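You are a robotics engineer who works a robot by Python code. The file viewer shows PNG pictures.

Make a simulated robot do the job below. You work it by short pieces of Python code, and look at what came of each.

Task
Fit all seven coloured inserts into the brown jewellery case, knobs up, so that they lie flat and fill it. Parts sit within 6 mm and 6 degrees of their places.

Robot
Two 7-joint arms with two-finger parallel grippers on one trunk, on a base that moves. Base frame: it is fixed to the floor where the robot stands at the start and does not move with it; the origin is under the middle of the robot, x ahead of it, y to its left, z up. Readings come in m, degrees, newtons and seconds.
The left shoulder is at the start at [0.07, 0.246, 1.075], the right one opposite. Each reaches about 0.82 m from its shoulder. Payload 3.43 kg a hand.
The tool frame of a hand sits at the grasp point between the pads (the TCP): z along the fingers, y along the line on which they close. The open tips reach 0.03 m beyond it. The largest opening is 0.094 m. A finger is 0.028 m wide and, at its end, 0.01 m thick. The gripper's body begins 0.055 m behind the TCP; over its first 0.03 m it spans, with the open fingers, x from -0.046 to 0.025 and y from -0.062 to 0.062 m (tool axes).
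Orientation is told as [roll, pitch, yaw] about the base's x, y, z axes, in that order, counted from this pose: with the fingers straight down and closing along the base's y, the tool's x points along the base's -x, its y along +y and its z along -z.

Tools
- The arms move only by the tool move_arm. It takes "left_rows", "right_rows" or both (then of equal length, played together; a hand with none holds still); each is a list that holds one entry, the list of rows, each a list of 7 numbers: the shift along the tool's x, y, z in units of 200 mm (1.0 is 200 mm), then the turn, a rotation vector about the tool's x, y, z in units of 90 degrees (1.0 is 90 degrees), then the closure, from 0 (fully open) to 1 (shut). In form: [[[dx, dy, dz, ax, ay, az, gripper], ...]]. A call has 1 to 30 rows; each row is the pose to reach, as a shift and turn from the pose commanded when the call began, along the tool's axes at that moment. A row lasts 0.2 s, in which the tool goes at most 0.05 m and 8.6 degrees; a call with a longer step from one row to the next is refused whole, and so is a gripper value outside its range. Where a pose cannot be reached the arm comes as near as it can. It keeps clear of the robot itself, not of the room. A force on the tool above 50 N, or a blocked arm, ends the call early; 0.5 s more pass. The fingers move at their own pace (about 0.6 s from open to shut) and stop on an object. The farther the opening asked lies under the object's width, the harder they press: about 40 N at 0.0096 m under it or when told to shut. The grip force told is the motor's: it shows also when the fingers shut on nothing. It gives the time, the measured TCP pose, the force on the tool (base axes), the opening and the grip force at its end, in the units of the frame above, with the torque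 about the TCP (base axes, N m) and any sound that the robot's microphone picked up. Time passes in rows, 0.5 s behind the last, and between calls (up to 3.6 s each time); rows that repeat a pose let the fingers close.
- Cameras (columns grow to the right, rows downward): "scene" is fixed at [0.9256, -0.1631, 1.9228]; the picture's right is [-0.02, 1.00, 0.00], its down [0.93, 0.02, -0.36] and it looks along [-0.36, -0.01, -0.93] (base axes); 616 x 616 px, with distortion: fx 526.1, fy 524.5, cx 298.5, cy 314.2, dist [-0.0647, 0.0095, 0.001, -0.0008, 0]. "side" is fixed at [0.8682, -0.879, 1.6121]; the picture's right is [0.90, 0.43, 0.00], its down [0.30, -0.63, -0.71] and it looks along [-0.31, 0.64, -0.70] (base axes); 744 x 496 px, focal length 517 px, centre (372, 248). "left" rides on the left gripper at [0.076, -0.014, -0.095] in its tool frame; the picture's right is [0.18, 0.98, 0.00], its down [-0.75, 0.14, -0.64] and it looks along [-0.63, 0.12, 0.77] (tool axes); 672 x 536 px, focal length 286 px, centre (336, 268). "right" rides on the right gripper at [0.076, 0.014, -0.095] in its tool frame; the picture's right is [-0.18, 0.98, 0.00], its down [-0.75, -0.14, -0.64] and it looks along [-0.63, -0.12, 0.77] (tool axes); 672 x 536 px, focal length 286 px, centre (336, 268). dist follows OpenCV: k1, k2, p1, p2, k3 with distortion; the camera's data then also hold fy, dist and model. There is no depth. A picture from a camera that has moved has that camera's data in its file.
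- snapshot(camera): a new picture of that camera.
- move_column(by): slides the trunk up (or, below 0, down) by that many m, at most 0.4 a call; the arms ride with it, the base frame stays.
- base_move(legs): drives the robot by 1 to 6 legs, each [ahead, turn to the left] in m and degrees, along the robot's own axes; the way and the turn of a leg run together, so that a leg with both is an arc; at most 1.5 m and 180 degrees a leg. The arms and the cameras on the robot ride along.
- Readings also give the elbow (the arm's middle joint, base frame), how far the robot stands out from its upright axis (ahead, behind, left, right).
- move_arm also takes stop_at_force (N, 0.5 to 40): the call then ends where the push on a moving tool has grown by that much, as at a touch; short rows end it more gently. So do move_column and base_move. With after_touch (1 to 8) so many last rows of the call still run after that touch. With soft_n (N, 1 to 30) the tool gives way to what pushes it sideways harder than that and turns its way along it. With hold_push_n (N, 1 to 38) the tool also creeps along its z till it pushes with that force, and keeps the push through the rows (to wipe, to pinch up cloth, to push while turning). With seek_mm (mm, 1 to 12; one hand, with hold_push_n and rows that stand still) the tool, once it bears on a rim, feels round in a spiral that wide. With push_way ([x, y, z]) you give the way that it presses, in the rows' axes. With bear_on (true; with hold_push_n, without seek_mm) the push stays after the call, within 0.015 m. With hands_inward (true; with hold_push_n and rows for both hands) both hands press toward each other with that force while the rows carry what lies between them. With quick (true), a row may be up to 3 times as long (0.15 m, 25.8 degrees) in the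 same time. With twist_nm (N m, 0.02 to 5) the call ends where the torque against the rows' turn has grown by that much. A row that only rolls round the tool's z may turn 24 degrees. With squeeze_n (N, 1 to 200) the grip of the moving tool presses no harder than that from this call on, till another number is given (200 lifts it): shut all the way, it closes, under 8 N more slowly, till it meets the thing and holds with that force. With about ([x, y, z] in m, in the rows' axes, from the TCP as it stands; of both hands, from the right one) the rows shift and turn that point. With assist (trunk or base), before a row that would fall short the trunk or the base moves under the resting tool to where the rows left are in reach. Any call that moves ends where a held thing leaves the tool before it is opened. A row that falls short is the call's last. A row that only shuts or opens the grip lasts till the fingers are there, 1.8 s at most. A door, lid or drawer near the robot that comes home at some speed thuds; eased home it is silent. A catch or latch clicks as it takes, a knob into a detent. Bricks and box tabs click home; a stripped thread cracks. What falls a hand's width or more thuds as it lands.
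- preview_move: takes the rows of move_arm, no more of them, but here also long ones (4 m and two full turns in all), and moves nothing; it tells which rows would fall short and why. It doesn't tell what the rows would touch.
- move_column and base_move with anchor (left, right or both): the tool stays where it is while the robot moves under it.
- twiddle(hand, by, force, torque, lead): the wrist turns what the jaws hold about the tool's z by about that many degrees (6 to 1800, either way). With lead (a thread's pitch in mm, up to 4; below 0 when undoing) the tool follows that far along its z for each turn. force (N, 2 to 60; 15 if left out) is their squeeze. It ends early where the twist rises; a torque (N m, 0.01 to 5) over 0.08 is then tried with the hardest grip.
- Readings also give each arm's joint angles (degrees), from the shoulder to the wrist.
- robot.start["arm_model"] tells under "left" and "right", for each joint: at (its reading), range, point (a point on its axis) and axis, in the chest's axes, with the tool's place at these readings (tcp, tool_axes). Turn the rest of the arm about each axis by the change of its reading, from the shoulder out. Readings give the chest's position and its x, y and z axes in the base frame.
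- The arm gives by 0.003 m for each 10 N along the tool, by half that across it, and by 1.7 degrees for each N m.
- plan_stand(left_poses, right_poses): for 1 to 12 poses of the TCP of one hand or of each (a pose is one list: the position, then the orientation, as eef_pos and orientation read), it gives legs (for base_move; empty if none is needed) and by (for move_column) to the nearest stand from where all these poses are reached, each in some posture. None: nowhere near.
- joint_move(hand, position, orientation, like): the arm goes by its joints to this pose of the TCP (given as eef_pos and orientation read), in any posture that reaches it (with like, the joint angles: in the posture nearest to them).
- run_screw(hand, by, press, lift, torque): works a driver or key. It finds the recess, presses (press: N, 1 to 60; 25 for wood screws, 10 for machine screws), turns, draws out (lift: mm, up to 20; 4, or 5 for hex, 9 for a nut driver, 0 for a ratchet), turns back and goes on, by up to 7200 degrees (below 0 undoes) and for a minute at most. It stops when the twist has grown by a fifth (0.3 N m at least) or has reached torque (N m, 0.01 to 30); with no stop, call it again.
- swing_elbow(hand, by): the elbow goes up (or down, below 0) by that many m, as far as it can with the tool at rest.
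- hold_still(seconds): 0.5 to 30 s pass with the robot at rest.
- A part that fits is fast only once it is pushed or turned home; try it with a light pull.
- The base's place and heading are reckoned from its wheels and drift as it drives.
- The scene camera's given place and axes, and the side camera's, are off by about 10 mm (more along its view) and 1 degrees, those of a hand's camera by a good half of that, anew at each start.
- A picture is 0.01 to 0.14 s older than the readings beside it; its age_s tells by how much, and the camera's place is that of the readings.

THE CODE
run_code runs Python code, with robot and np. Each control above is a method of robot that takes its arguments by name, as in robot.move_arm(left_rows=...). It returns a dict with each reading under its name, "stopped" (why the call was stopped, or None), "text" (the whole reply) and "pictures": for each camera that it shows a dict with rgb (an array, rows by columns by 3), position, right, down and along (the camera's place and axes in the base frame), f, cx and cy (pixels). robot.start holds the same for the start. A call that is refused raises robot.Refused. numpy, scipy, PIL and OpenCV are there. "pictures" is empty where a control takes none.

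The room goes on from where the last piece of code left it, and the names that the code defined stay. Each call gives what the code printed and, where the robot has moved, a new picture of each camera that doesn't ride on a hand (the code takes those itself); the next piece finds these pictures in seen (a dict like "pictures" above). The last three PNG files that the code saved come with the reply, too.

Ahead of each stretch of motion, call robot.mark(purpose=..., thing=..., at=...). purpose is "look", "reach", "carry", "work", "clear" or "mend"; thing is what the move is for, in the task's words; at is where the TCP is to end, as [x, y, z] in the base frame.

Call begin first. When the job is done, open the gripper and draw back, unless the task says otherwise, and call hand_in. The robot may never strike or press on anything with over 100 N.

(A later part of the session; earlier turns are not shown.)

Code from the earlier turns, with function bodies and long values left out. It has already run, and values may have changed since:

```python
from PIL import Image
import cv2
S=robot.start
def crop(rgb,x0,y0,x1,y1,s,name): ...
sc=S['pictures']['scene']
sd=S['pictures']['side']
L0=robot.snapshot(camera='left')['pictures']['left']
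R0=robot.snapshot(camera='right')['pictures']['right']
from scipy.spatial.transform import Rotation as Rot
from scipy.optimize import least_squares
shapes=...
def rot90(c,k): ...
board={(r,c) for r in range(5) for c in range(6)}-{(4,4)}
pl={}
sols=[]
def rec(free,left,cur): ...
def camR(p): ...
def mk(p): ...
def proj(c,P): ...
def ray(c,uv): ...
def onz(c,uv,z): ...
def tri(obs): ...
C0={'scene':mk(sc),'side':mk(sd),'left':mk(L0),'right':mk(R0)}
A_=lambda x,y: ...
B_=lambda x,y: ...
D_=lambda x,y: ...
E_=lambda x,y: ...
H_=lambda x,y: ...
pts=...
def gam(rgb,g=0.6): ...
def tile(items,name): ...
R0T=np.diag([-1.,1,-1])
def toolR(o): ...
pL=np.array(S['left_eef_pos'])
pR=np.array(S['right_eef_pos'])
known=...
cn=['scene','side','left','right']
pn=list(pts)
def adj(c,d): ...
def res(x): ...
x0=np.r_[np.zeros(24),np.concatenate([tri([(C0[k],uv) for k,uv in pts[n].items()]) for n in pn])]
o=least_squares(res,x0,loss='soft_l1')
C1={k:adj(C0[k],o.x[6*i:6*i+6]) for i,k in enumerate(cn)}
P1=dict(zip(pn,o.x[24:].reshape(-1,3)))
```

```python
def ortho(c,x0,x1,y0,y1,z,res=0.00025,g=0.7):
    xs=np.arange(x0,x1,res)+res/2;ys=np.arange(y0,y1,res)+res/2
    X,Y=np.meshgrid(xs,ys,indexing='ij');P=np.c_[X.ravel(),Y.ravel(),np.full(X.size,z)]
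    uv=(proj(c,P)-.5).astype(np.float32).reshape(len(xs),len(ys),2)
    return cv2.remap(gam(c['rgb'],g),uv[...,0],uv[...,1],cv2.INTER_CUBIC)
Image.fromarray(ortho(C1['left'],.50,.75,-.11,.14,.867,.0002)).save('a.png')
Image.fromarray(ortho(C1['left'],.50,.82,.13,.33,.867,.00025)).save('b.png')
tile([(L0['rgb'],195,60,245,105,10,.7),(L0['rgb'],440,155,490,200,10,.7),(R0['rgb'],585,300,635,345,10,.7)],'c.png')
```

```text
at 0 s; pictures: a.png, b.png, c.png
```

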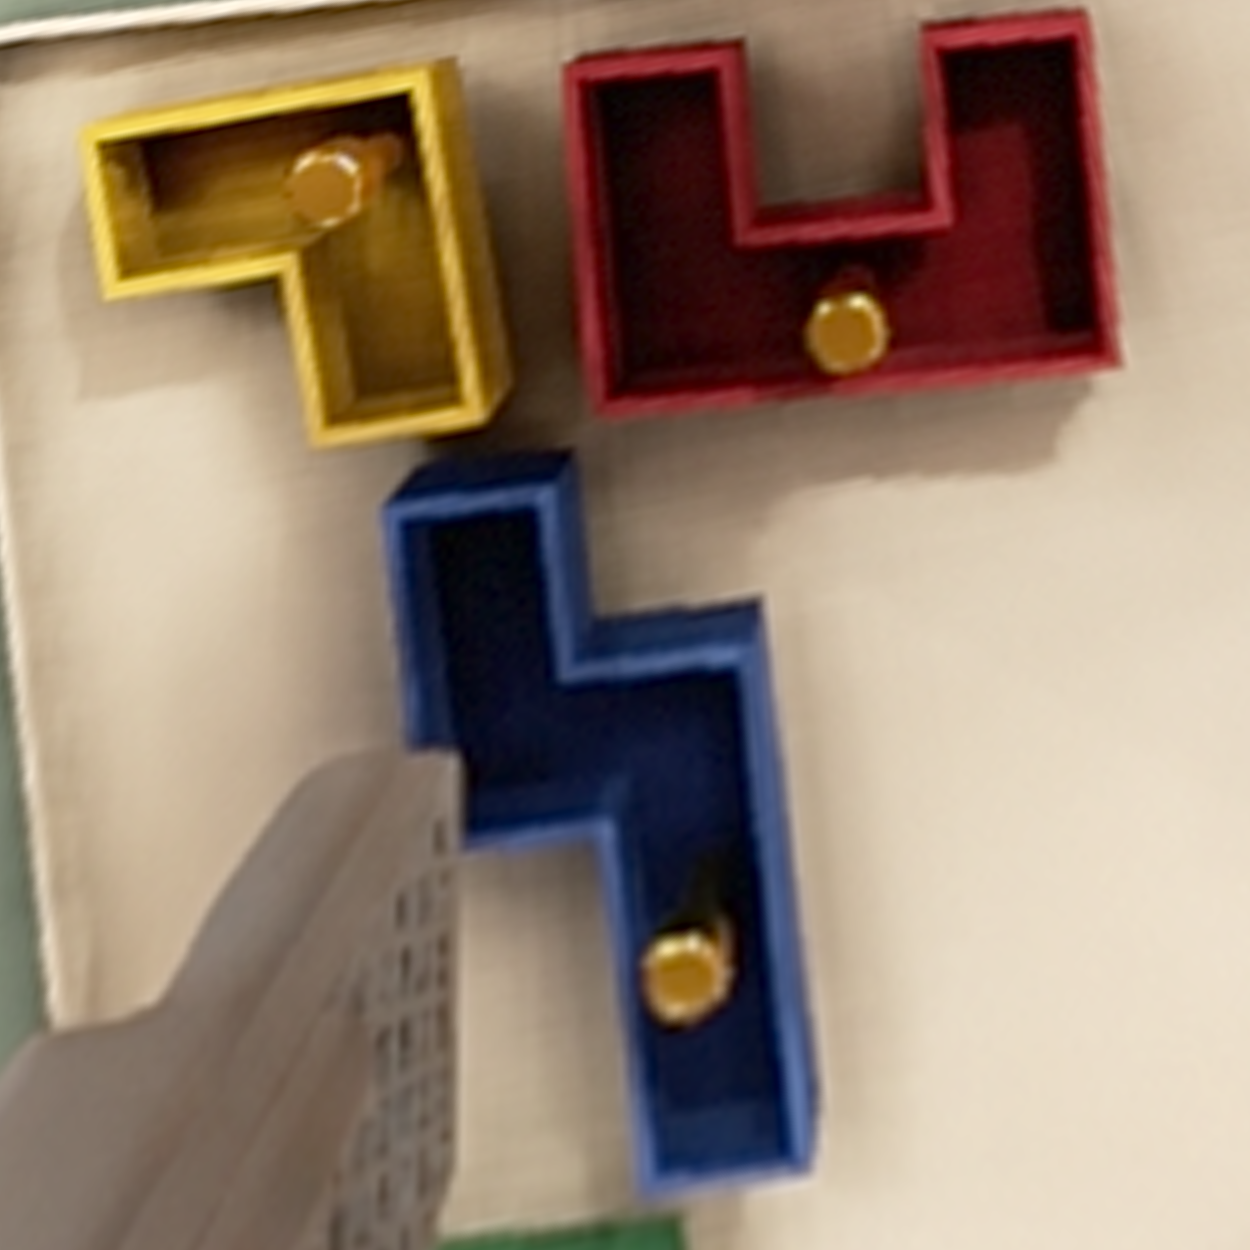

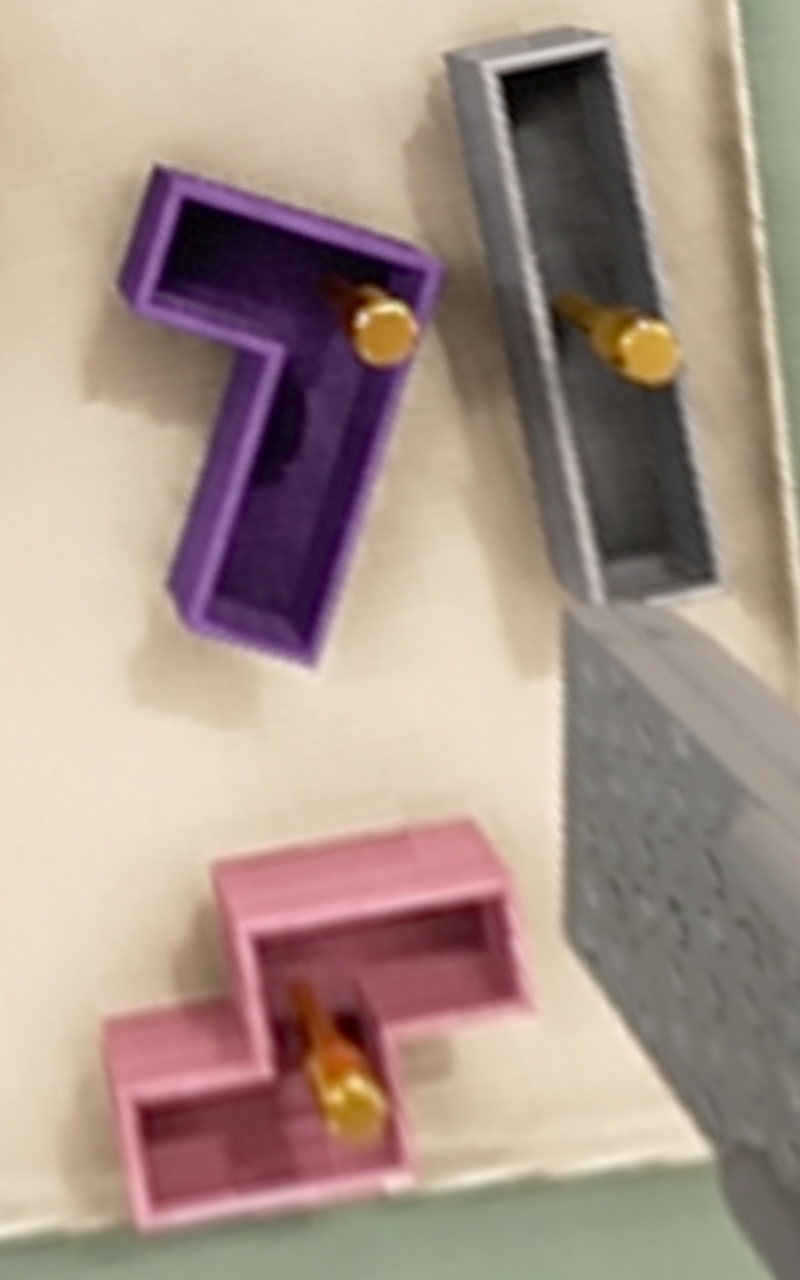

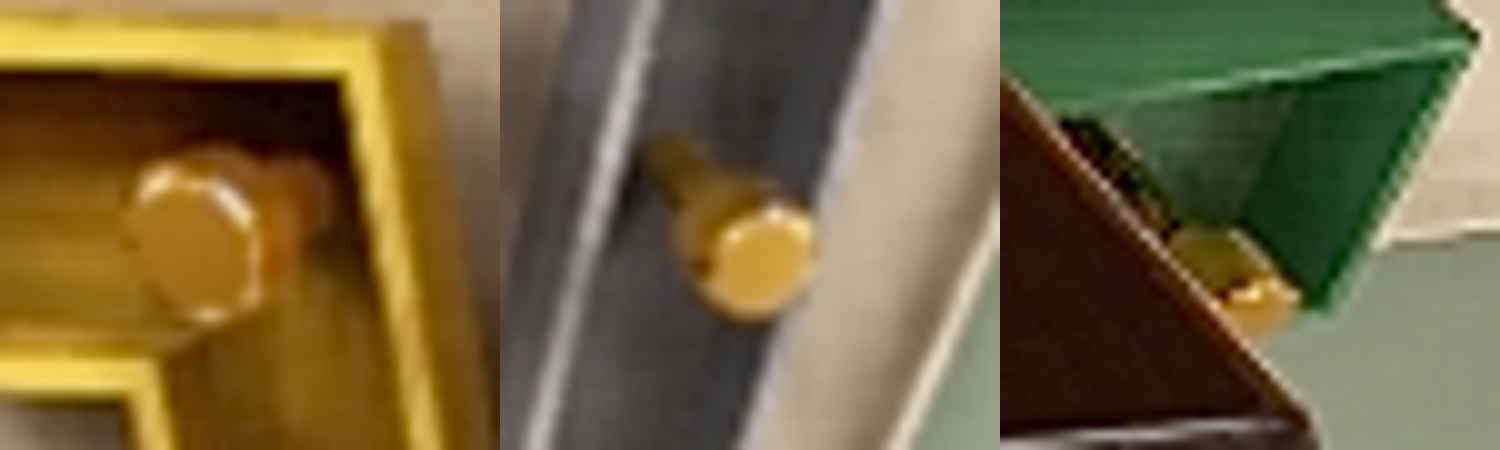

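```python
# table edge and base outline
for uv in [(0,341),(150,331),(330,318),(562,301)]: print('edge',onz(C1['scene'],uv,.835).round(3))
for uv in [(292,287),(320,315),(400,316),(424,290),(294,236),(415,232)]: print('base',onz(C1['scene'],uv,.2).round(3),onz(C1['scene'],uv,.28).round(3))
for uv in [(332,291),(322,266),(270,246),(188,300),(190,338),(250,366),(252,388),(300,352)]: print('base side',onz(C1['side'],uv,.2).round(3),onz(C1['side'],uv,.28).round(3))
AM=S['arm_model']['right']
def fk(q,AM=AM):
    R=np.eye(3);t=np.zeros(3);el=None
    for i in range(7):
        p=np.array(AM['point'][i]);a=np.array(AM['axis'][i]);a=a/np.linalg.norm(a)
        if i==3: el=R@p+t
        Ri=Rot.from_rotvec(a*np.radians(q[i]-AM['at'][i])).as_matrix()
        t=t+R@(p-Ri@p);R=R@Ri
    return R@np.array(AM['tcp'])+t,R@np.array(AM['tool_axes']).T,el
def Rz(d): return Rot.from_euler('z',d,degrees=True).as_matrix()
cc=np.mean([P1[k] for k in['c_nl','c_fl','c_nr','c_fr']],0);cyaw=1.7
kcell={'purple':(2,0),'blue':(2,2),'grey':(0,3.5),'red':(1,4),'pink':(3,4.5),'green':(3.5,.5),'yellow':(4,3)}
place0={n:cc+Rz(cyaw)@np.array([(r-2)*.036,(c-2.5)*.036,0]) for n,(r,c) in kcell.items()}
print({n:p.round(3) for n,p in place0.items()})
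poses=[[*P1[n][:2],.90,0,0,0] for n in ['yellow','red','green','grey','pink','purple']]+[[*place0[n][:2],.90,0,0,0] for n in ['purple','green','yellow','grey']]+[[*P1['yellow'][:2],.98,0,0,0],[*place0['green'][:2],.98,0,0,0]]
print(robot.plan_stand(right_poses=[[float(v) for v in p] for p in poses])['text'])
```

```text
edge [ 0.572 -0.869  0.835]
edge [ 0.536 -0.529  0.835]
edge [ 0.491 -0.129  0.835]
edge [0.43  0.402 0.835]
base [ 0.121 -0.244  0.2  ] [ 0.158 -0.241  0.28 ]
base [ 0.227 -0.14   0.2  ] [ 0.259 -0.142  0.28 ]
base [0.221 0.143 0.2  ] [0.253 0.128 0.28 ]
base [0.116 0.234 0.2  ] [0.153 0.215 0.28 ]
base [-0.093 -0.246  0.2  ] [-0.045 -0.242  0.28 ]
base [-0.127  0.212  0.2  ] [-0.078  0.195  0.28 ]
base side [0.209 0.14  0.2  ] [0.246 0.082 0.28 ]
base side [0.116 0.23  0.2  ] [0.159 0.167 0.28 ]
base side [-0.119  0.235  0.2  ] [-0.063  0.172  0.28 ]
base side [-0.226 -0.117  0.2  ] [-0.164 -0.161  0.28 ]
base side [-0.113 -0.242  0.2  ] [-0.057 -0.278  0.28 ]
base side [ 0.127 -0.243  0.2  ] [ 0.169 -0.28   0.28 ]
base side [ 0.178 -0.305  0.2  ] [ 0.217 -0.337  0.28 ]
base side [ 0.242 -0.13   0.2  ] [ 0.277 -0.173  0.28 ]
{'purple': array([ 0.668, -0.612,  0.87 ]), 'blue': array([ 0.666, -0.541,  0.87 ]), 'grey': array([ 0.592, -0.489,  0.87 ]), 'red': array([ 0.628, -0.47 ,  0.87 ]), 'pink': array([ 0.699, -0.449,  0.87 ]), 'green': array([ 0.721, -0.593,  0.87 ]), 'yellow': array([ 0.737, -0.502,  0.87 ])}
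legs: [[0.0, -63.4], [0.3354, 0.0], [0.0, 153.4]]
by: -0.1
at 0 s; pictures: scene, side
```

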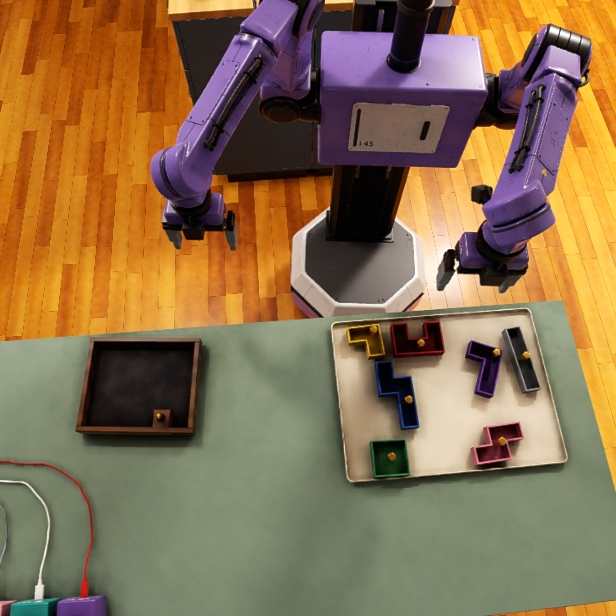

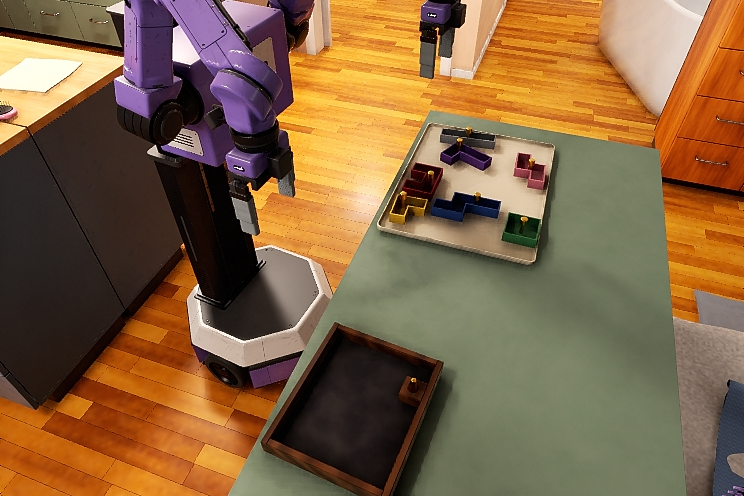

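```python
lo=np.array(AM['range'])[:,0];hi=np.array(AM['range'])[:,1]
def ik(p,R,q0,w=0.002):
    def f(q):
        t,Rq,el=fk(q)
        m=np.minimum(q-lo,hi-q)
        return np.r_[(t-p)*1000,Rot.from_matrix(Rq@R.T).as_rotvec()*300,w*(q-q0),0.01*np.maximum(0,25-m)]
    o=least_squares(f,np.clip(q0,lo+.1,hi-.1),bounds=(lo,hi));return o.x,np.linalg.norm(o.fun[:6])
def tochest(p,yaw,st):
    x,y,h,dz=st
    return Rz(-h)@(np.array(p)-[x,y,1.0752+dz]),yaw-h
tg={**{'pick '+n:np.r_[P1[n][:2],.90] for n in kcell},**{'put '+n:np.r_[place0[n][:2],.90] for n in kcell},'mid':np.array([.62,-.2,.97]),'yup':np.r_[P1['yellow'][:2],.97]}
for st in [(.14,0,33,0),(.16,0,35,0),(.16,0,35,.07),(.16,-.03,45,.05)]:
    print(st,'shoulder',(Rz(st[2])@[.07,-.246,0]+[st[0],st[1],0]).round(3))
    for n,p in tg.items():
        pc,yw=tochest(p,0,st);q,e=ik(pc,Rz(yw)@R0T,np.array([130,10,-40,80,37,-85,0.]))
        print('  ',n.ljust(12),q.round(0),round(e,1),fk(q)[2].round(2),round(np.linalg.norm(pc+[0,0,.19]-[.07,-.246,0]),3))
```

```text
(0.14, 0, 33, 0) shoulder [ 0.333 -0.168  0.   ]
   pick purple  [144.  -6.  27.  98.   0. -56.  83.] 0.0 [ 0.26 -0.2   0.22] 0.457
   pick blue    [153.  -2.  -5. 112.  20. -49.  37.] 0.0 [ 0.23 -0.24  0.24] 0.402
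   pick grey    [133.  -8.  33.  82.  -4. -66.  92.] 0.0 [ 0.29 -0.19  0.18] 0.512
   pick red     [164.   0.  13. 129.   4. -41.  61.] 0.0 [ 0.18 -0.24  0.27] 0.323
   pick pink    [124.  -5.   9.  60.  16. -75.  65.] 0.0 [ 0.33 -0.22  0.14] 0.571
   pick green   [138.  -0. -19.  88.  33. -61.  25.] 0.0 [ 0.28 -0.25  0.2 ] 0.49
   pick yellow  [170. -23.  -6. 144.  54. -43.   5.] 20.9 [ 0.15 -0.14  0.26] 0.239
   put purple   [146.  51. -86.  66.  56. -77. -48.] 0.0 [ 0.16 -0.49  0.13] 0.557
   put blue     [146.  38. -81.  85.  53. -68. -50.] 0.0 [ 0.19 -0.45  0.17] 0.5
   put grey     [146.  25. -85. 109.  58. -60. -65.] 0.0 [ 0.21 -0.4   0.21] 0.413
   put red      [146.  24. -80. 107.  55. -60. -58.] 0.0 [ 0.21 -0.39  0.21] 0.422
   put pink     [146.  27. -71.  96.  48. -61. -42.] 0.0 [ 0.22 -0.4   0.2 ] 0.462
   put green    [146.  53. -76.  58.  48. -79. -36.] 0.0 [ 0.16 -0.5   0.12] 0.576
   put yellow   [145.  39. -70.  78.  43. -69. -35.] 0.0 [ 0.2  -0.45  0.17] 0.524
   mid          [163. -19. -50. 134.  49. -63. -18.] 0.0 [ 0.17 -0.17  0.26] 0.301
   yup          [170. -23. -14. 135.  51. -61.  13.] 65.8 [ 0.14 -0.14  0.26] 0.253
(0.16, 0, 35, 0) shoulder [ 0.358 -0.161  0.   ]
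   pick purple  [147.  -5.  27. 103.  -0. -54.  85.] 0.0 [ 0.25 -0.21  0.23] 0.438
   pick blue    [157.  -3.  -6. 118.  20. -46.  36.] 0.0 [ 0.21 -0.23  0.25] 0.376
   pick grey    [137.  -8.  32.  87.  -3. -63.  93.] 0.0 [ 0.28 -0.19  0.19] 0.494
   pick red     [167.   1.  13. 134.   3. -39.  64.] 0.0 [ 0.16 -0.24  0.28] 0.3
   pick pink    [129.  -4.   8.  69.  16. -70.  64.] 0.0 [ 0.31 -0.22  0.16] 0.547
   pick green   [142.  -0. -20.  96.  32. -58.  24.] 0.0 [ 0.27 -0.26  0.21] 0.464
   pick yellow  [170. -23.  -6. 144.  53. -45.   9.] 37.6 [ 0.15 -0.14  0.26] 0.213
   put purple   [146.  52. -92.  70.  61. -78. -53.] 0.0 [ 0.16 -0.49  0.13] 0.547
   put blue     [146.  38. -87.  89.  57. -68. -56.] 0.0 [ 0.19 -0.45  0.17] 0.488
   put grey     [146.  27. -91. 111.  61. -61. -71.] 0.0 [ 0.2 -0.4  0.2] 0.402
   put red      [146.  25. -85. 110.  58. -60. -64.] 0.0 [ 0.21 -0.4   0.21] 0.41
   put pink     [146.  26. -76. 100.  52. -61. -48.] 0.0 [ 0.21 -0.4   0.2 ] 0.446
   put green    [146.  52. -84.  63.  54. -78. -43.] 0.0 [ 0.16 -0.49  0.13] 0.564
   put yellow   [146.  38. -76.  82.  49. -68. -41.] 0.0 [ 0.19 -0.45  0.17] 0.509
   mid          [162. -23. -55. 139.  52. -64. -22.] 0.0 [ 0.17 -0.16  0.26] 0.278
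   yup          [170. -23. -16. 139.  52. -59.  10.] 79.9 [ 0.14 -0.14  0.26] 0.229
(0.16, 0, 35, 0.07) shoulder [ 0.358 -0.161  0.   ]
   pick purple  [137.  -7.  25. 102.  -8. -44.  86.] 0.0 [ 0.28 -0.2   0.19] 0.441
   pick blue    [145.  -2.  -6. 117.  20. -34.  31.] 0.0 [ 0.26 -0.24  0.22] 0.38
   pick grey    [128.  -9.  31.  86. -12. -55.  95.] 0.0 [ 0.31 -0.19  0.15] 0.497
   pick red     [154.  -5.  12. 133.   5. -24.  55.] 0.0 [ 0.22 -0.21  0.25] 0.305
   pick pink    [121.  -5.   7.  68.  12. -62.  62.] 0.0 [ 0.33 -0.22  0.12] 0.55
   pick green   [133.   0. -20.  95.  35. -49.  17.] 0.0 [ 0.3  -0.26  0.18] 0.467
   pick yellow  [153.  49.  10. 144. -65. -58. 114.] 27.9 [ 0.18 -0.46  0.16] 0.22
   put purple   [145.  58. -85.  69.  56. -68. -55.] 0.0 [ 0.14 -0.51  0.1 ] 0.55
   put blue     [146.  46. -81.  88.  53. -57. -59.] 0.0 [ 0.18 -0.47  0.15] 0.491
   put grey     [146.  36. -84. 111.  62. -49. -77.] 0.0 [ 0.19 -0.44  0.18] 0.406
   put red      [146.  34. -79. 109.  57. -48. -69.] 0.0 [ 0.2  -0.43  0.18] 0.413
   put pink     [146.  35. -70. 100.  46. -49. -51.] 0.0 [ 0.2  -0.44  0.18] 0.45
   put green    [145.  59. -76.  62.  46. -69. -44.] 0.0 [ 0.15 -0.51  0.1 ] 0.567
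   put yellow   [145.  46. -69.  82.  41. -57. -42.] 0.0 [ 0.18 -0.47  0.14] 0.512
   mid          [158. -12. -48. 142.  52. -46. -31.] 0.0 [ 0.2  -0.21  0.26] 0.265
   yup          [170. -23.  -6. 144.  53. -45.   9.] 37.6 [ 0.15 -0.14  0.26] 0.213
(0.16, -0.03, 45, 0.05) shoulder [ 0.383 -0.154  0.   ]
   pick purple  [144.  -6.  17. 107.   2. -43.  80.] 0.0 [ 0.26 -0.21  0.21] 0.421
   pick blue    [151.  -3. -15. 123.  29. -36.  25.] 0.0 [ 0.24 -0.24  0.24] 0.353
   pick grey    [135.  -7.  21.  92.  -1. -52.  89.] 0.0 [ 0.29 -0.2   0.18] 0.478
   pick red     [161.  -4.   5. 138.  13. -26.  52.] 0.0 [ 0.19 -0.22  0.26] 0.281
   pick pink    [128.  -3.  -4.  77.  23. -59.  56.] 0.0 [ 0.32 -0.23  0.15] 0.525
   pick green   [137.   1. -30. 102.  42. -49.  12.] 0.0 [ 0.29 -0.27  0.19] 0.439
   pick yellow  [165.  40.  -2. 144. -52. -50. 105.] 51.5 [ 0.16 -0.43  0.21] 0.192
   put purple   [ 145.   63. -104.   72.   75.  -76.  -63.] 0.0 [ 0.13 -0.52  0.09] 0.54
   put blue     [146.  49. -96.  91.  68. -65. -67.] 0.0 [ 0.16 -0.48  0.14] 0.48
   put grey     [146.  40. -99. 113.  73. -58. -84.] 0.0 [ 0.18 -0.45  0.17] 0.396
   put red      [146.  37. -94. 112.  68. -55. -76.] 0.0 [ 0.19 -0.44  0.18] 0.4
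   put pink     [146.  36. -85. 104.  59. -55. -60.] 0.0 [ 0.19 -0.44  0.18] 0.433
   put green    [145.  62. -97.  67.  67. -75. -53.] 0.0 [ 0.13 -0.51  0.09] 0.555
   put yellow   [146.  47. -86.  86.  58. -63. -52.] 0.0 [ 0.17 -0.48  0.15] 0.497
   mid          [133. -23. -74. 144.  82. -73. -42.] 8.1 [ 0.28 -0.16  0.18] 0.243
   yup          [170. -23. -16. 144.  51. -52.  15.] 57.5 [ 0.14 -0.14  0.26] 0.192
at 0 s; pictures: none, as the robot has not moved
```

```python
import time
_P=np.array(AM['point']);_A=np.array(AM['axis']);_A/=np.linalg.norm(_A,axis=1)[:,None];_at=np.array(AM['at'])
_K=[np.array([[0,-a[2],a[1]],[a[2],0,-a[0]],[-a[1],a[0],0]]) for a in _A];_K2=[k@k for k in _K]
def fkJ(q):
    R=np.eye(3);t=np.zeros(3);ps=[];ax=[]
    for i in range(7):
        th=np.radians(q[i]-_at[i]);Ri=np.eye(3)+np.sin(th)*_K[i]+(1-np.cos(th))*_K2[i]
        ps.append(R@_P[i]+t);ax.append(R@_A[i]);t=t+R@(_P[i]-Ri@_P[i]);R=R@Ri
    p=R@np.array(AM['tcp'])+t;ps=np.array(ps);ax=np.array(ax)
    return p,R@np.array(AM['tool_axes']).T,np.r_[np.cross(ax,p-ps).T,ax.T],ps[3]
def ikm(p,q0=np.array([140,10,-30,90,30,-60,0.]),it=60):
    q=q0.copy()
    for k in range(it):
        t,R,J,el=fkJ(q);e=np.r_[p-t,np.cross(R[:,2],[0,0,-1])[:2]];J5=J[:5,:6]
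        Jp=J5.T@np.linalg.inv(J5@J5.T+1e-5*np.eye(5))
        a=np.exp(-(q-lo)[:6]/8);b=np.exp(-(hi-q)[:6]/8);a[3]=b[3]=0;g=(a-b)/(a.sum()+b.sum()+.02)
        dq=Jp@e+(np.eye(6)-Jp@J5)@g*(0.15 if k<it-6 else 0)
        dq*=min(1,.3/np.abs(dq).max());q[:6]+=np.degrees(dq)
    m=np.minimum(q-lo,hi-q)[:6];m[3]=min(hi[3]-q[3],(q[3]-35)*.7)
    return q,m.min()-1000*np.linalg.norm(e)
T2={n:tg[n] for n in ['pick yellow','pick pink','pick grey','put green']}
T2.update({n+' up':tg[n]+[0,0,.05] for n in ['pick yellow','pick red','pick pink','pick grey','put green']})
t0=time.time();out=[]
for h in [10,20,30,45,60,90]:
  for sx in [.29,.31,.33,.36,.39]:
    for sy in [-.17,-.2,-.23]:
      for dz in [0,.07,.13]:
        b=np.array([sx,sy,0])-Rz(h)@[.07,-.246,0]
        clr=(0.476-.112*b[1]-b[0])*.994-.275
        if clr<.03: continue
        st=(b[0],b[1],h,dz);ms={n:ikm(tochest(p,0,st)[0],it=30)[1] for n,p in T2.items()}
        out.append((min(ms.values()),min(v for n,v in ms.items() if 'yellow' not in n),np.round(st,3),round(clr,3),min(ms,key=ms.get)))
print(time.time()-t0)
for r in sorted(out,key=lambda r:-r[0])[:12]: print(r)
print()
for r in sorted(out,key=lambda r:-r[1])[:20]: print(r)
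```

```text
11.963145732879639
(np.float64(3.4241342882305803), np.float64(3.4241342882305803), array([ 4.20e-02, -1.08e-01,  6.00e+01,  7.00e-02]), np.float64(0.168), 'pick pink')
(np.float64(3.3928595148172116), np.float64(3.3928595148172116), array([ 0.067, -0.046, 45.   ,  0.07 ]), np.float64(0.137), 'pick pink')
(np.float64(2.98431119773075), np.float64(3.3644265661278725), array([1.06e-01, 8.00e-03, 3.00e+01, 7.00e-02]), np.float64(0.092), 'pick yellow up')
(np.float64(2.9117664249114794), np.float64(4.167023719874484), array([ 1.46e-01, -2.20e-02,  3.00e+01,  1.30e-01]), np.float64(0.055), 'pick yellow up')
(np.float64(2.8997934919742976), np.float64(4.192704163111458), array([ 0.107, -0.076, 45.   ,  0.13 ]), np.float64(0.101), 'pick yellow up')
(np.float64(2.8867566085402134), np.float64(4.222086047593747), array([ 0.082, -0.138, 60.   ,  0.13 ]), np.float64(0.132), 'pick yellow up')
(np.float64(2.804979502765519), np.float64(4.896802994548235), array([ 0.16 ,  0.037, 20.   ,  0.13 ]), np.float64(0.035), 'pick yellow up')
(np.float64(2.7973699068682807), np.float64(6.361406694505099), array([1.26e-01, 8.00e-03, 3.00e+01, 1.30e-01]), np.float64(0.072), 'pick yellow up')
(np.float64(2.7846745631076297), np.float64(6.376593133009869), array([ 0.087, -0.046, 45.   ,  0.13 ]), np.float64(0.117), 'pick yellow up')
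(np.float64(2.7716344778229924), np.float64(6.383842977601588), array([ 0.062, -0.108, 60.   ,  0.13 ]), np.float64(0.149), 'pick yellow up')
(np.float64(2.6505212420272644), np.float64(3.8927163214366356), array([ 0.137, -0.106, 45.   ,  0.13 ]), np.float64(0.074), 'pick yellow up')
(np.float64(2.638024063306898), np.float64(3.9217696047987207), array([ 0.112, -0.168, 60.   ,  0.13 ]), np.float64(0.106), 'pick yellow up')

(np.float64(-5.6019999174436625), np.float64(13.574525620535853), array([ 0.167, -0.076, 45.   ,  0.13 ]), np.float64(0.041), 'pick yellow up')
(np.float64(-5.613589996867681), np.float64(13.561807075088002), array([ 0.142, -0.138, 60.   ,  0.13 ]), np.float64(0.072), 'pick yellow up')
(np.float64(-1.578772790643656), np.float64(12.852535128601774), array([ 0.112, -0.138, 60.   ,  0.13 ]), np.float64(0.102), 'pick yellow up')
(np.float64(-1.5664055066696578), np.float64(12.830897334098813), array([ 0.137, -0.076, 45.   ,  0.13 ]), np.float64(0.071), 'pick yellow up')
(np.float64(-5.31459736894201), np.float64(12.353243461766738), array([ 0.137, -0.046, 45.   ,  0.13 ]), np.float64(0.067), 'pick yellow up')
(np.float64(-5.3267925161359555), np.float64(12.339710661707931), array([ 0.112, -0.108, 60.   ,  0.13 ]), np.float64(0.099), 'pick yellow up')
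(np.float64(-1.1055532465098294), np.float64(12.075034830411894), array([ 0.142, -0.168, 60.   ,  0.13 ]), np.float64(0.076), 'pick yellow up')
(np.float64(-1.0939546932560233), np.float64(12.053554249536905), array([ 0.167, -0.106, 45.   ,  0.13 ]), np.float64(0.044), 'pick yellow up')
(np.float64(-0.5786738640803188), np.float64(11.845526437785084), array([ 0.082, -0.108, 60.   ,  0.13 ]), np.float64(0.129), 'pick yellow up')
(np.float64(-0.5659528484085217), np.float64(11.84035240353306), array([ 0.107, -0.046, 45.   ,  0.13 ]), np.float64(0.097), 'pick yellow up')
(np.float64(-0.553802782514369), np.float64(11.82887271473011), array([1.46e-01, 8.00e-03, 3.00e+01, 1.30e-01]), np.float64(0.052), 'pick yellow up')
(np.float64(-3.59667239086268), np.float64(11.356290886477646), array([ 0.167, -0.106, 45.   ,  0.07 ]), np.float64(0.044), 'pick yellow up')
(np.float64(-2.3194148887106825), np.float64(11.281430141975253), array([ 0.082, -0.108, 60.   ,  0.07 ]), np.float64(0.129), 'pick yellow up')
(np.float64(-2.8632007705351232), np.float64(10.906508871503885), array([ 0.142, -0.168, 60.   ,  0.07 ]), np.float64(0.076), 'pick yellow up')
(np.float64(-3.351032142231333), np.float64(10.443627663152153), array([ 0.112, -0.138, 60.   ,  0.07 ]), np.float64(0.102), 'pick yellow up')
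(np.float64(1.12403552250705), np.float64(9.975475341765131), array([ 0.062, -0.108, 60.   ,  0.07 ]), np.float64(0.149), 'pick yellow up')
(np.float64(1.1367986211802557), np.float64(9.969925155994783), array([ 0.087, -0.046, 45.   ,  0.07 ]), np.float64(0.117), 'pick yellow up')
(np.float64(0.28188138263530055), np.float64(9.957660657645524), array([1.26e-01, 8.00e-03, 3.00e+01, 7.00e-02]), np.float64(0.072), 'pick yellow up')
(np.float64(-3.338673883224834), np.float64(9.724890279802466), array([ 0.137, -0.076, 45.   ,  0.07 ]), np.float64(0.071), 'pick yellow up')
(np.float64(-2.5293185394417583), np.float64(9.610709103231073), array([1.46e-01, 8.00e-03, 3.00e+01, 7.00e-02]), np.float64(0.052), 'pick yellow up')
at 0 s; pictures: none, as the robot has not moved
```

```python
CMD={'right':[np.array(S['right_eef_pos']),R0T.copy()],'left':[np.array(S['left_eef_pos']),R0T.copy()]}
def rows_for(poses,hand='right'):
    p0,R0=CMD[hand];rows=[]
    for p,R,g in poses:
        rows.append([float(v) for v in np.r_[R0.T@(p-p0)/.2,Rot.from_matrix(R0.T@R).as_rotvec()/(np.pi/2),g]])
    return rows
plan={'yellow':(9.5,-88.3),'red':(5.7,-178.3),'blue':(5.6,1.7),'green':(5,-88.3),'purple':(-17.6,-178.3),'grey':(11,-88.3),'pink':(10,-88.3)}
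def prev(st,n):
    a,b=plan[n];up=np.array([0,0,.055])
    seq=[(np.array([.66,-.2,.98]),a),(tg['pick '+n]+up,a),(tg['pick '+n],a),(tg['pick '+n]+up,a),(np.array([.68,-.2,.96]),(a+b)/2),(tg['put '+n]+up,b),(tg['put '+n],b)]
    ps=[]
    for p,y in seq:
        pc,yw=tochest(p,y,st);ps.append((pc+[0,0,1.0752],Rz(yw)@R0T,.5))
    return robot.preview_move(right_rows=[rows_for(ps)])['text']
for st,ns in [((.16,0,8,0),plan),((.16,0,8,.07),plan),((.16,0,33,0),plan),((.16,0,33,.07),plan),((.146,0,27,.1),plan)]:
    print(st)
    for n in ns: print('  ',n,prev(st,n))
```

```text
(0.16, 0, 8, 0)
   yellow every row is in reach
   red right hand would fall short: row 6, 7 (row 6: joint 1, 7 at its end (1 is at the shoulder); short by 0.007 m and 7.0 degrees; another posture of the arm reaches the last pose; with assist the robot looks for a place from which the rows are in reach)
   blue every row is in reach
   green every row is in reach
   purple right hand would fall short: row 2 (row 2: the arm would meet the robot's body; short by 0.071 m and 0.0 degrees; another posture of the arm reaches the last pose; with assist the robot looks for a place from which the rows are in reach)
   grey right hand would fall short: row 2, 3, 4 (row 2: the arm would meet the robot's body; short by 0.131 m and 0.0 degrees; another posture of the arm reaches the last pose; with assist the robot looks for a place from which the rows are in reach)
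   pink right hand would fall short: row 2, 3, 4, 5 (row 2: the arm would meet the robot's body; short by 0.147 m and 0.0 degrees; another posture of the arm reaches the last pose; with assist the robot looks for a place from which the rows are in reach)
(0.16, 0, 8, 0.07)
   yellow every row is in reach
   red every row is in reach
   blue every row is in reach
   green every row is in reach
   purple right hand would fall short: row 2 (row 2: the arm would meet the robot's body; short by 0.119 m and 0.0 degrees; another posture of the arm reaches the last pose; with assist the robot looks for a place from which the rows are in reach)
   grey right hand would fall short: row 2, 3, 4 (row 2: the arm would meet the robot's body; short by 0.183 m and 0.0 degrees; another posture of the arm reaches the last pose; with assist the robot looks for a place from which the rows are in reach)
   pink right hand would fall short: row 2, 3, 4, 5 (row 2: the arm would meet the robot's body; short by 0.1 m and 0.0 degrees; another posture of the arm reaches the last pose; with assist the robot looks for a place from which the rows are in reach)
(0.16, 0, 33, 0)
   yellow right hand would fall short: row 2, 3, 4, 5 (row 2: the arm would meet the robot's body; short by 0.166 m and 0.0 degrees; another posture of the arm reaches the last pose; with assist the robot looks for a place from which the rows are in reach)
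   red right hand would fall short: row 2, 3, 4, 5, 6, 7 (row 2: the arm would meet the robot's body; short by 0.226 m and 0.0 degrees; another posture of the arm reaches the last pose; with assist the robot looks for a place from which the rows are in reach)
   blue every row is in reach
   green every row is in reach
   purple right hand would fall short: row 2, 3, 4, 5, 6, 7 (row 2: the arm would meet the robot's body; short by 0.366 m and 0.0 degrees; another posture of the arm reaches the last pose; with assist the robot looks for a place from which the rows are in reach)
   grey right hand would fall short: row 2, 3, 4, 5 (row 2: the arm would meet the robot's body; short by 0.414 m and 0.0 degrees; another posture of the arm reaches the last pose; with assist the robot looks for a place from which the rows are in reach)
   pink every row is in reach
(0.16, 0, 33, 0.07)
   yellow right hand would fall short: row 2, 3, 4, 5 (row 2: joint 1, 4 at its end (1 is at the shoulder); short by 0.114 m and 0.0 degrees; another posture of the arm reaches the last pose; with assist the robot looks for a place from which the rows are in reach)
   red right hand would fall short: row 6, 7 (row 6: joint 1, 7 at its end (1 is at the shoulder); short by 0.045 m and 43.0 degrees; another posture of the arm reaches the last pose; with assist the robot looks for a place from which the rows are in reach)
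   blue every row is in reach
   green every row is in reach
   purple right hand would fall short: row 6, 7 (row 6: joint 1, 7 at its end (1 is at the shoulder); short by 0.067 m and 45.0 degrees; another posture of the arm reaches the last pose; with assist the robot looks for a place from which the rows are in reach)
   grey every row is in reach
   pink every row is in reach
(0.146, 0, 27, 0.1)
   yellow every row is in reach
   red right hand would fall short: row 6, 7 (row 6: joint 1, 7 at its end (1 is at the shoulder); short by 0.031 m and 30.0 degrees; another posture of the arm reaches the last pose; with assist the robot looks for a place from which the rows are in reach)
   blue every row is in reach
   green every row is in reach
   purple right hand would fall short: row 2, 6, 7 (row 2: the arm would meet the robot's body; short by 0.058 m and 0.0 degrees; another posture of the arm reaches the last pose; with assist the robot looks for a place from which the rows are in reach)
   grey every row is in reach
   pink every row is in reach
at 0 s; pictures: scene, side
```

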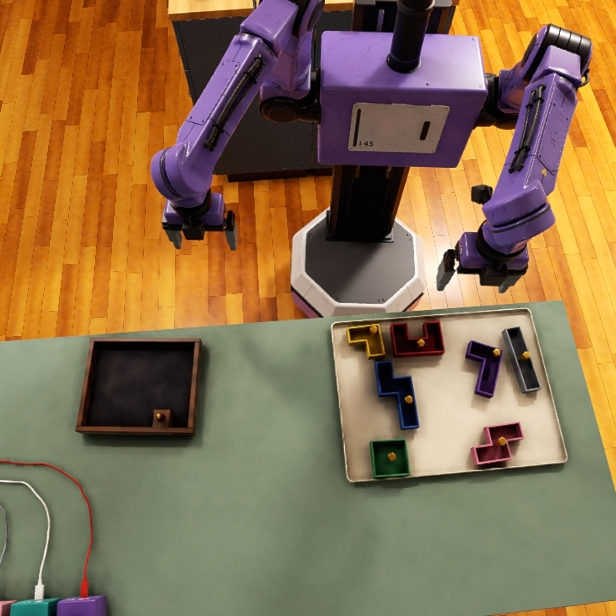

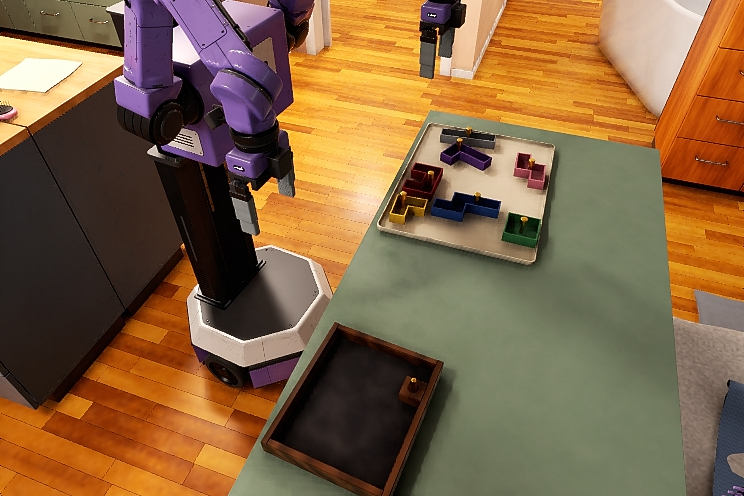

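```python
plan.update(red=(95.7,-88.3),purple=(72.4,-88.3))
Lpark=np.array([.40,.36,1.08])
def prev(st,n):
    a,b=plan[n];up=np.array([0,0,.06])
    seq=[(np.array([.66,-.35,1.0]),0),(np.array([.68,-.2,.98]),a/2),(tg['pick '+n]+up,a),(tg['pick '+n],a),(tg['pick '+n]+up,a),(np.array([.68,-.2,.96]),(a+b)/2),(tg['put '+n]+up,b),(tg['put '+n],b)]
    ps=[]
    for p,y in seq:
        pc,yw=tochest(p,y,st);ps.append((pc+[0,0,1.0752],Rz(yw)@R0T,.5))
    return robot.preview_move(right_rows=[rows_for(ps)],left_rows=[rows_for([(Lpark,R0T,0)]*len(ps),'left')])['text'][:170]
for st in [(.146,0,27,.1),(.14,0,27,.12),(.13,0,30,.12),(.15,0,24,.12),(.15,0,27,.14)]:
    print(st)
    for n in plan: print('  ',n,prev(st,n))
```

```text
(0.146, 0, 27, 0.1)
   yellow every row is in reach
   red every row is in reach
   blue every row is in reach
   green every row is in reach
   purple every row is in reach
   grey every row is in reach
   pink every row is in reach
(0.14, 0, 27, 0.12)
   yellow every row is in reach
   red every row is in reach
   blue every row is in reach
   green every row is in reach
   purple every row is in reach
   grey every row is in reach
   pink every row is in reach
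(0.13, 0, 30, 0.12)
   yellow every row is in reach
   red every row is in reach
   blue every row is in reach
   green every row is in reach
   purple every row is in reach
   grey every row is in reach
   pink every row is in reach
(0.15, 0, 24, 0.12)
   yellow every row is in reach
   red every row is in reach
   blue every row is in reach
   green every row is in reach
   purple every row is in reach
   grey right hand would fall short: row 3 (row 3: the arm would meet the robot's body; short by 0.171 m and 2.0 degrees; another posture of the arm reaches the last pose; with a
   pink every row is in reach
(0.15, 0, 27, 0.14)
   yellow every row is in reach
   red every row is in reach
   blue every row is in reach
   green every row is in reach
   purple every row is in reach
   grey right hand would fall short: row 3 (row 3: the arm would meet the robot's body; short by 0.221 m and 2.0 degrees; another posture of the arm reaches the last pose; with a
   pink every row is in reach
at 0 s; pictures: scene, side
```

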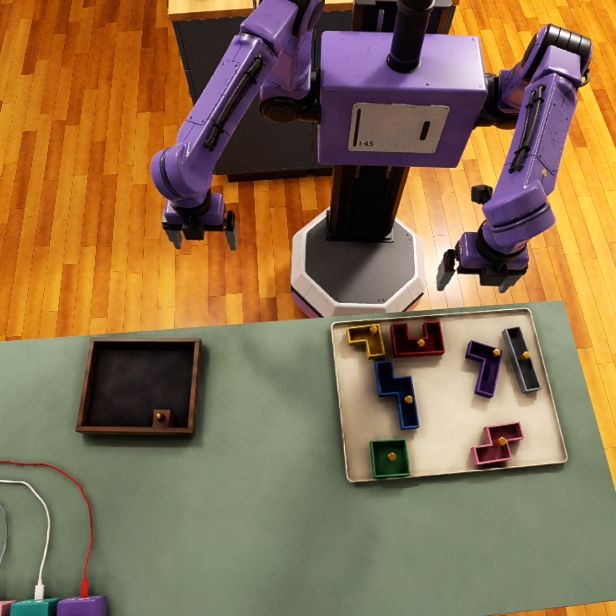

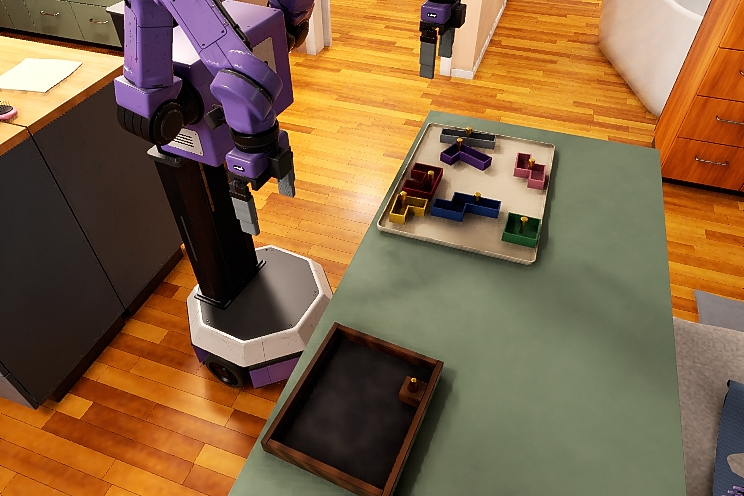

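```python
robot.mark(purpose='reach',thing='the blue insert',at=[0.70,-0.11,1.086])
r=robot.base_move(legs=[[0.11,0],[0.025,29]]);print(r['text'])
r=robot.move_column(by=0.11,anchor='both');print(r['text'])
s1=robot.snapshot(camera='right');print(s1['text'],s1.keys())
crop(s1['pictures']['right']['rgb'],0,0,672,536,2,'a.png')
```

```text
time_s: 3.0
left_eef_pos: [0.5589, 0.3535, 1.1547]
left_orientation: [0.0, 0.1, 29.1]
left_force: [-0.7, -0.5, 0.3]
left_moment: [0.03, -0.03, 0.03]
left_grip_width: 0.094
left_gripper_force: 0.0
left_joint angles: [153.6, -5.2, 19.9, 64.3, 30.4, -108.3, 54.9]
left_elbow: [0.2262, 0.2982, 1.3204]
right_eef_pos: [0.6971, -0.109, 1.0871]
right_orientation: [0.0, 0.1, 29.1]
right_force: [0.2, 0.7, 0.3]
right_moment: [0.03, 0.02, 0.01]
right_grip_width: 0.0938
right_gripper_force: 0.1
right_joint angles: [169.6, -8.3, -27.2, 103.1, 37.3, -85.1, -5.3]
right_elbow: [0.3716, -0.11, 1.3548]
trunk travel left (down, up): [-0.655, 0.185]
robot x, y, heading: [0.1384, 0.0057, 29.0]
stands out: [0.598, 0.272, 0.309, 0.437]
chest position: [0.1346, 0.007, 1.0758]
chest axes: [[0.8737, 0.4865, -0.0002], [-0.4865, 0.8737, -0.0004], [0.0, 0.0004, 1.0]]
time_s: 5.2
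left_eef_pos: [0.5575, 0.3512, 1.1539]
left_orientation: [0.0, 0.1, 29.1]
left_force: [-0.3, -0.6, 0.1]
left_moment: [0.01, -0.01, 0.0]
left_grip_width: 0.094
left_gripper_force: 0.0
left_joint angles: [151.7, -6.1, 18.2, 79.8, 21.0, -85.0, 44.6]
left_elbow: [0.237, 0.3001, 1.421]
right_eef_pos: [0.6969, -0.1099, 1.0853]
right_orientation: [0.0, 0.2, 29.1]
right_force: [-0.7, -0.9, -0.1]
right_moment: [0.0, -0.01, 0.02]
right_grip_width: 0.0938
right_gripper_force: 0.1
right_joint angles: [161.3, -6.5, -25.6, 112.6, 34.1, -63.5, -15.7]
right_elbow: [0.4079, -0.0981, 1.4493]
trunk travel left (down, up): [-0.765, 0.075]
robot x, y, heading: [0.1384, 0.0057, 29.0]
stands out: [0.598, 0.272, 0.309, 0.437]
chest position: [0.1362, 0.007, 1.1832]
chest axes: [[0.8737, 0.4864, -0.0001], [-0.4864, 0.8737, 0.0001], [0.0002, -0.0001, 1.0]]
taken dict_keys(['stopped', 'text', 'taken', 'pictures'])
at 5 s; pictures: scene, side, a.png
```

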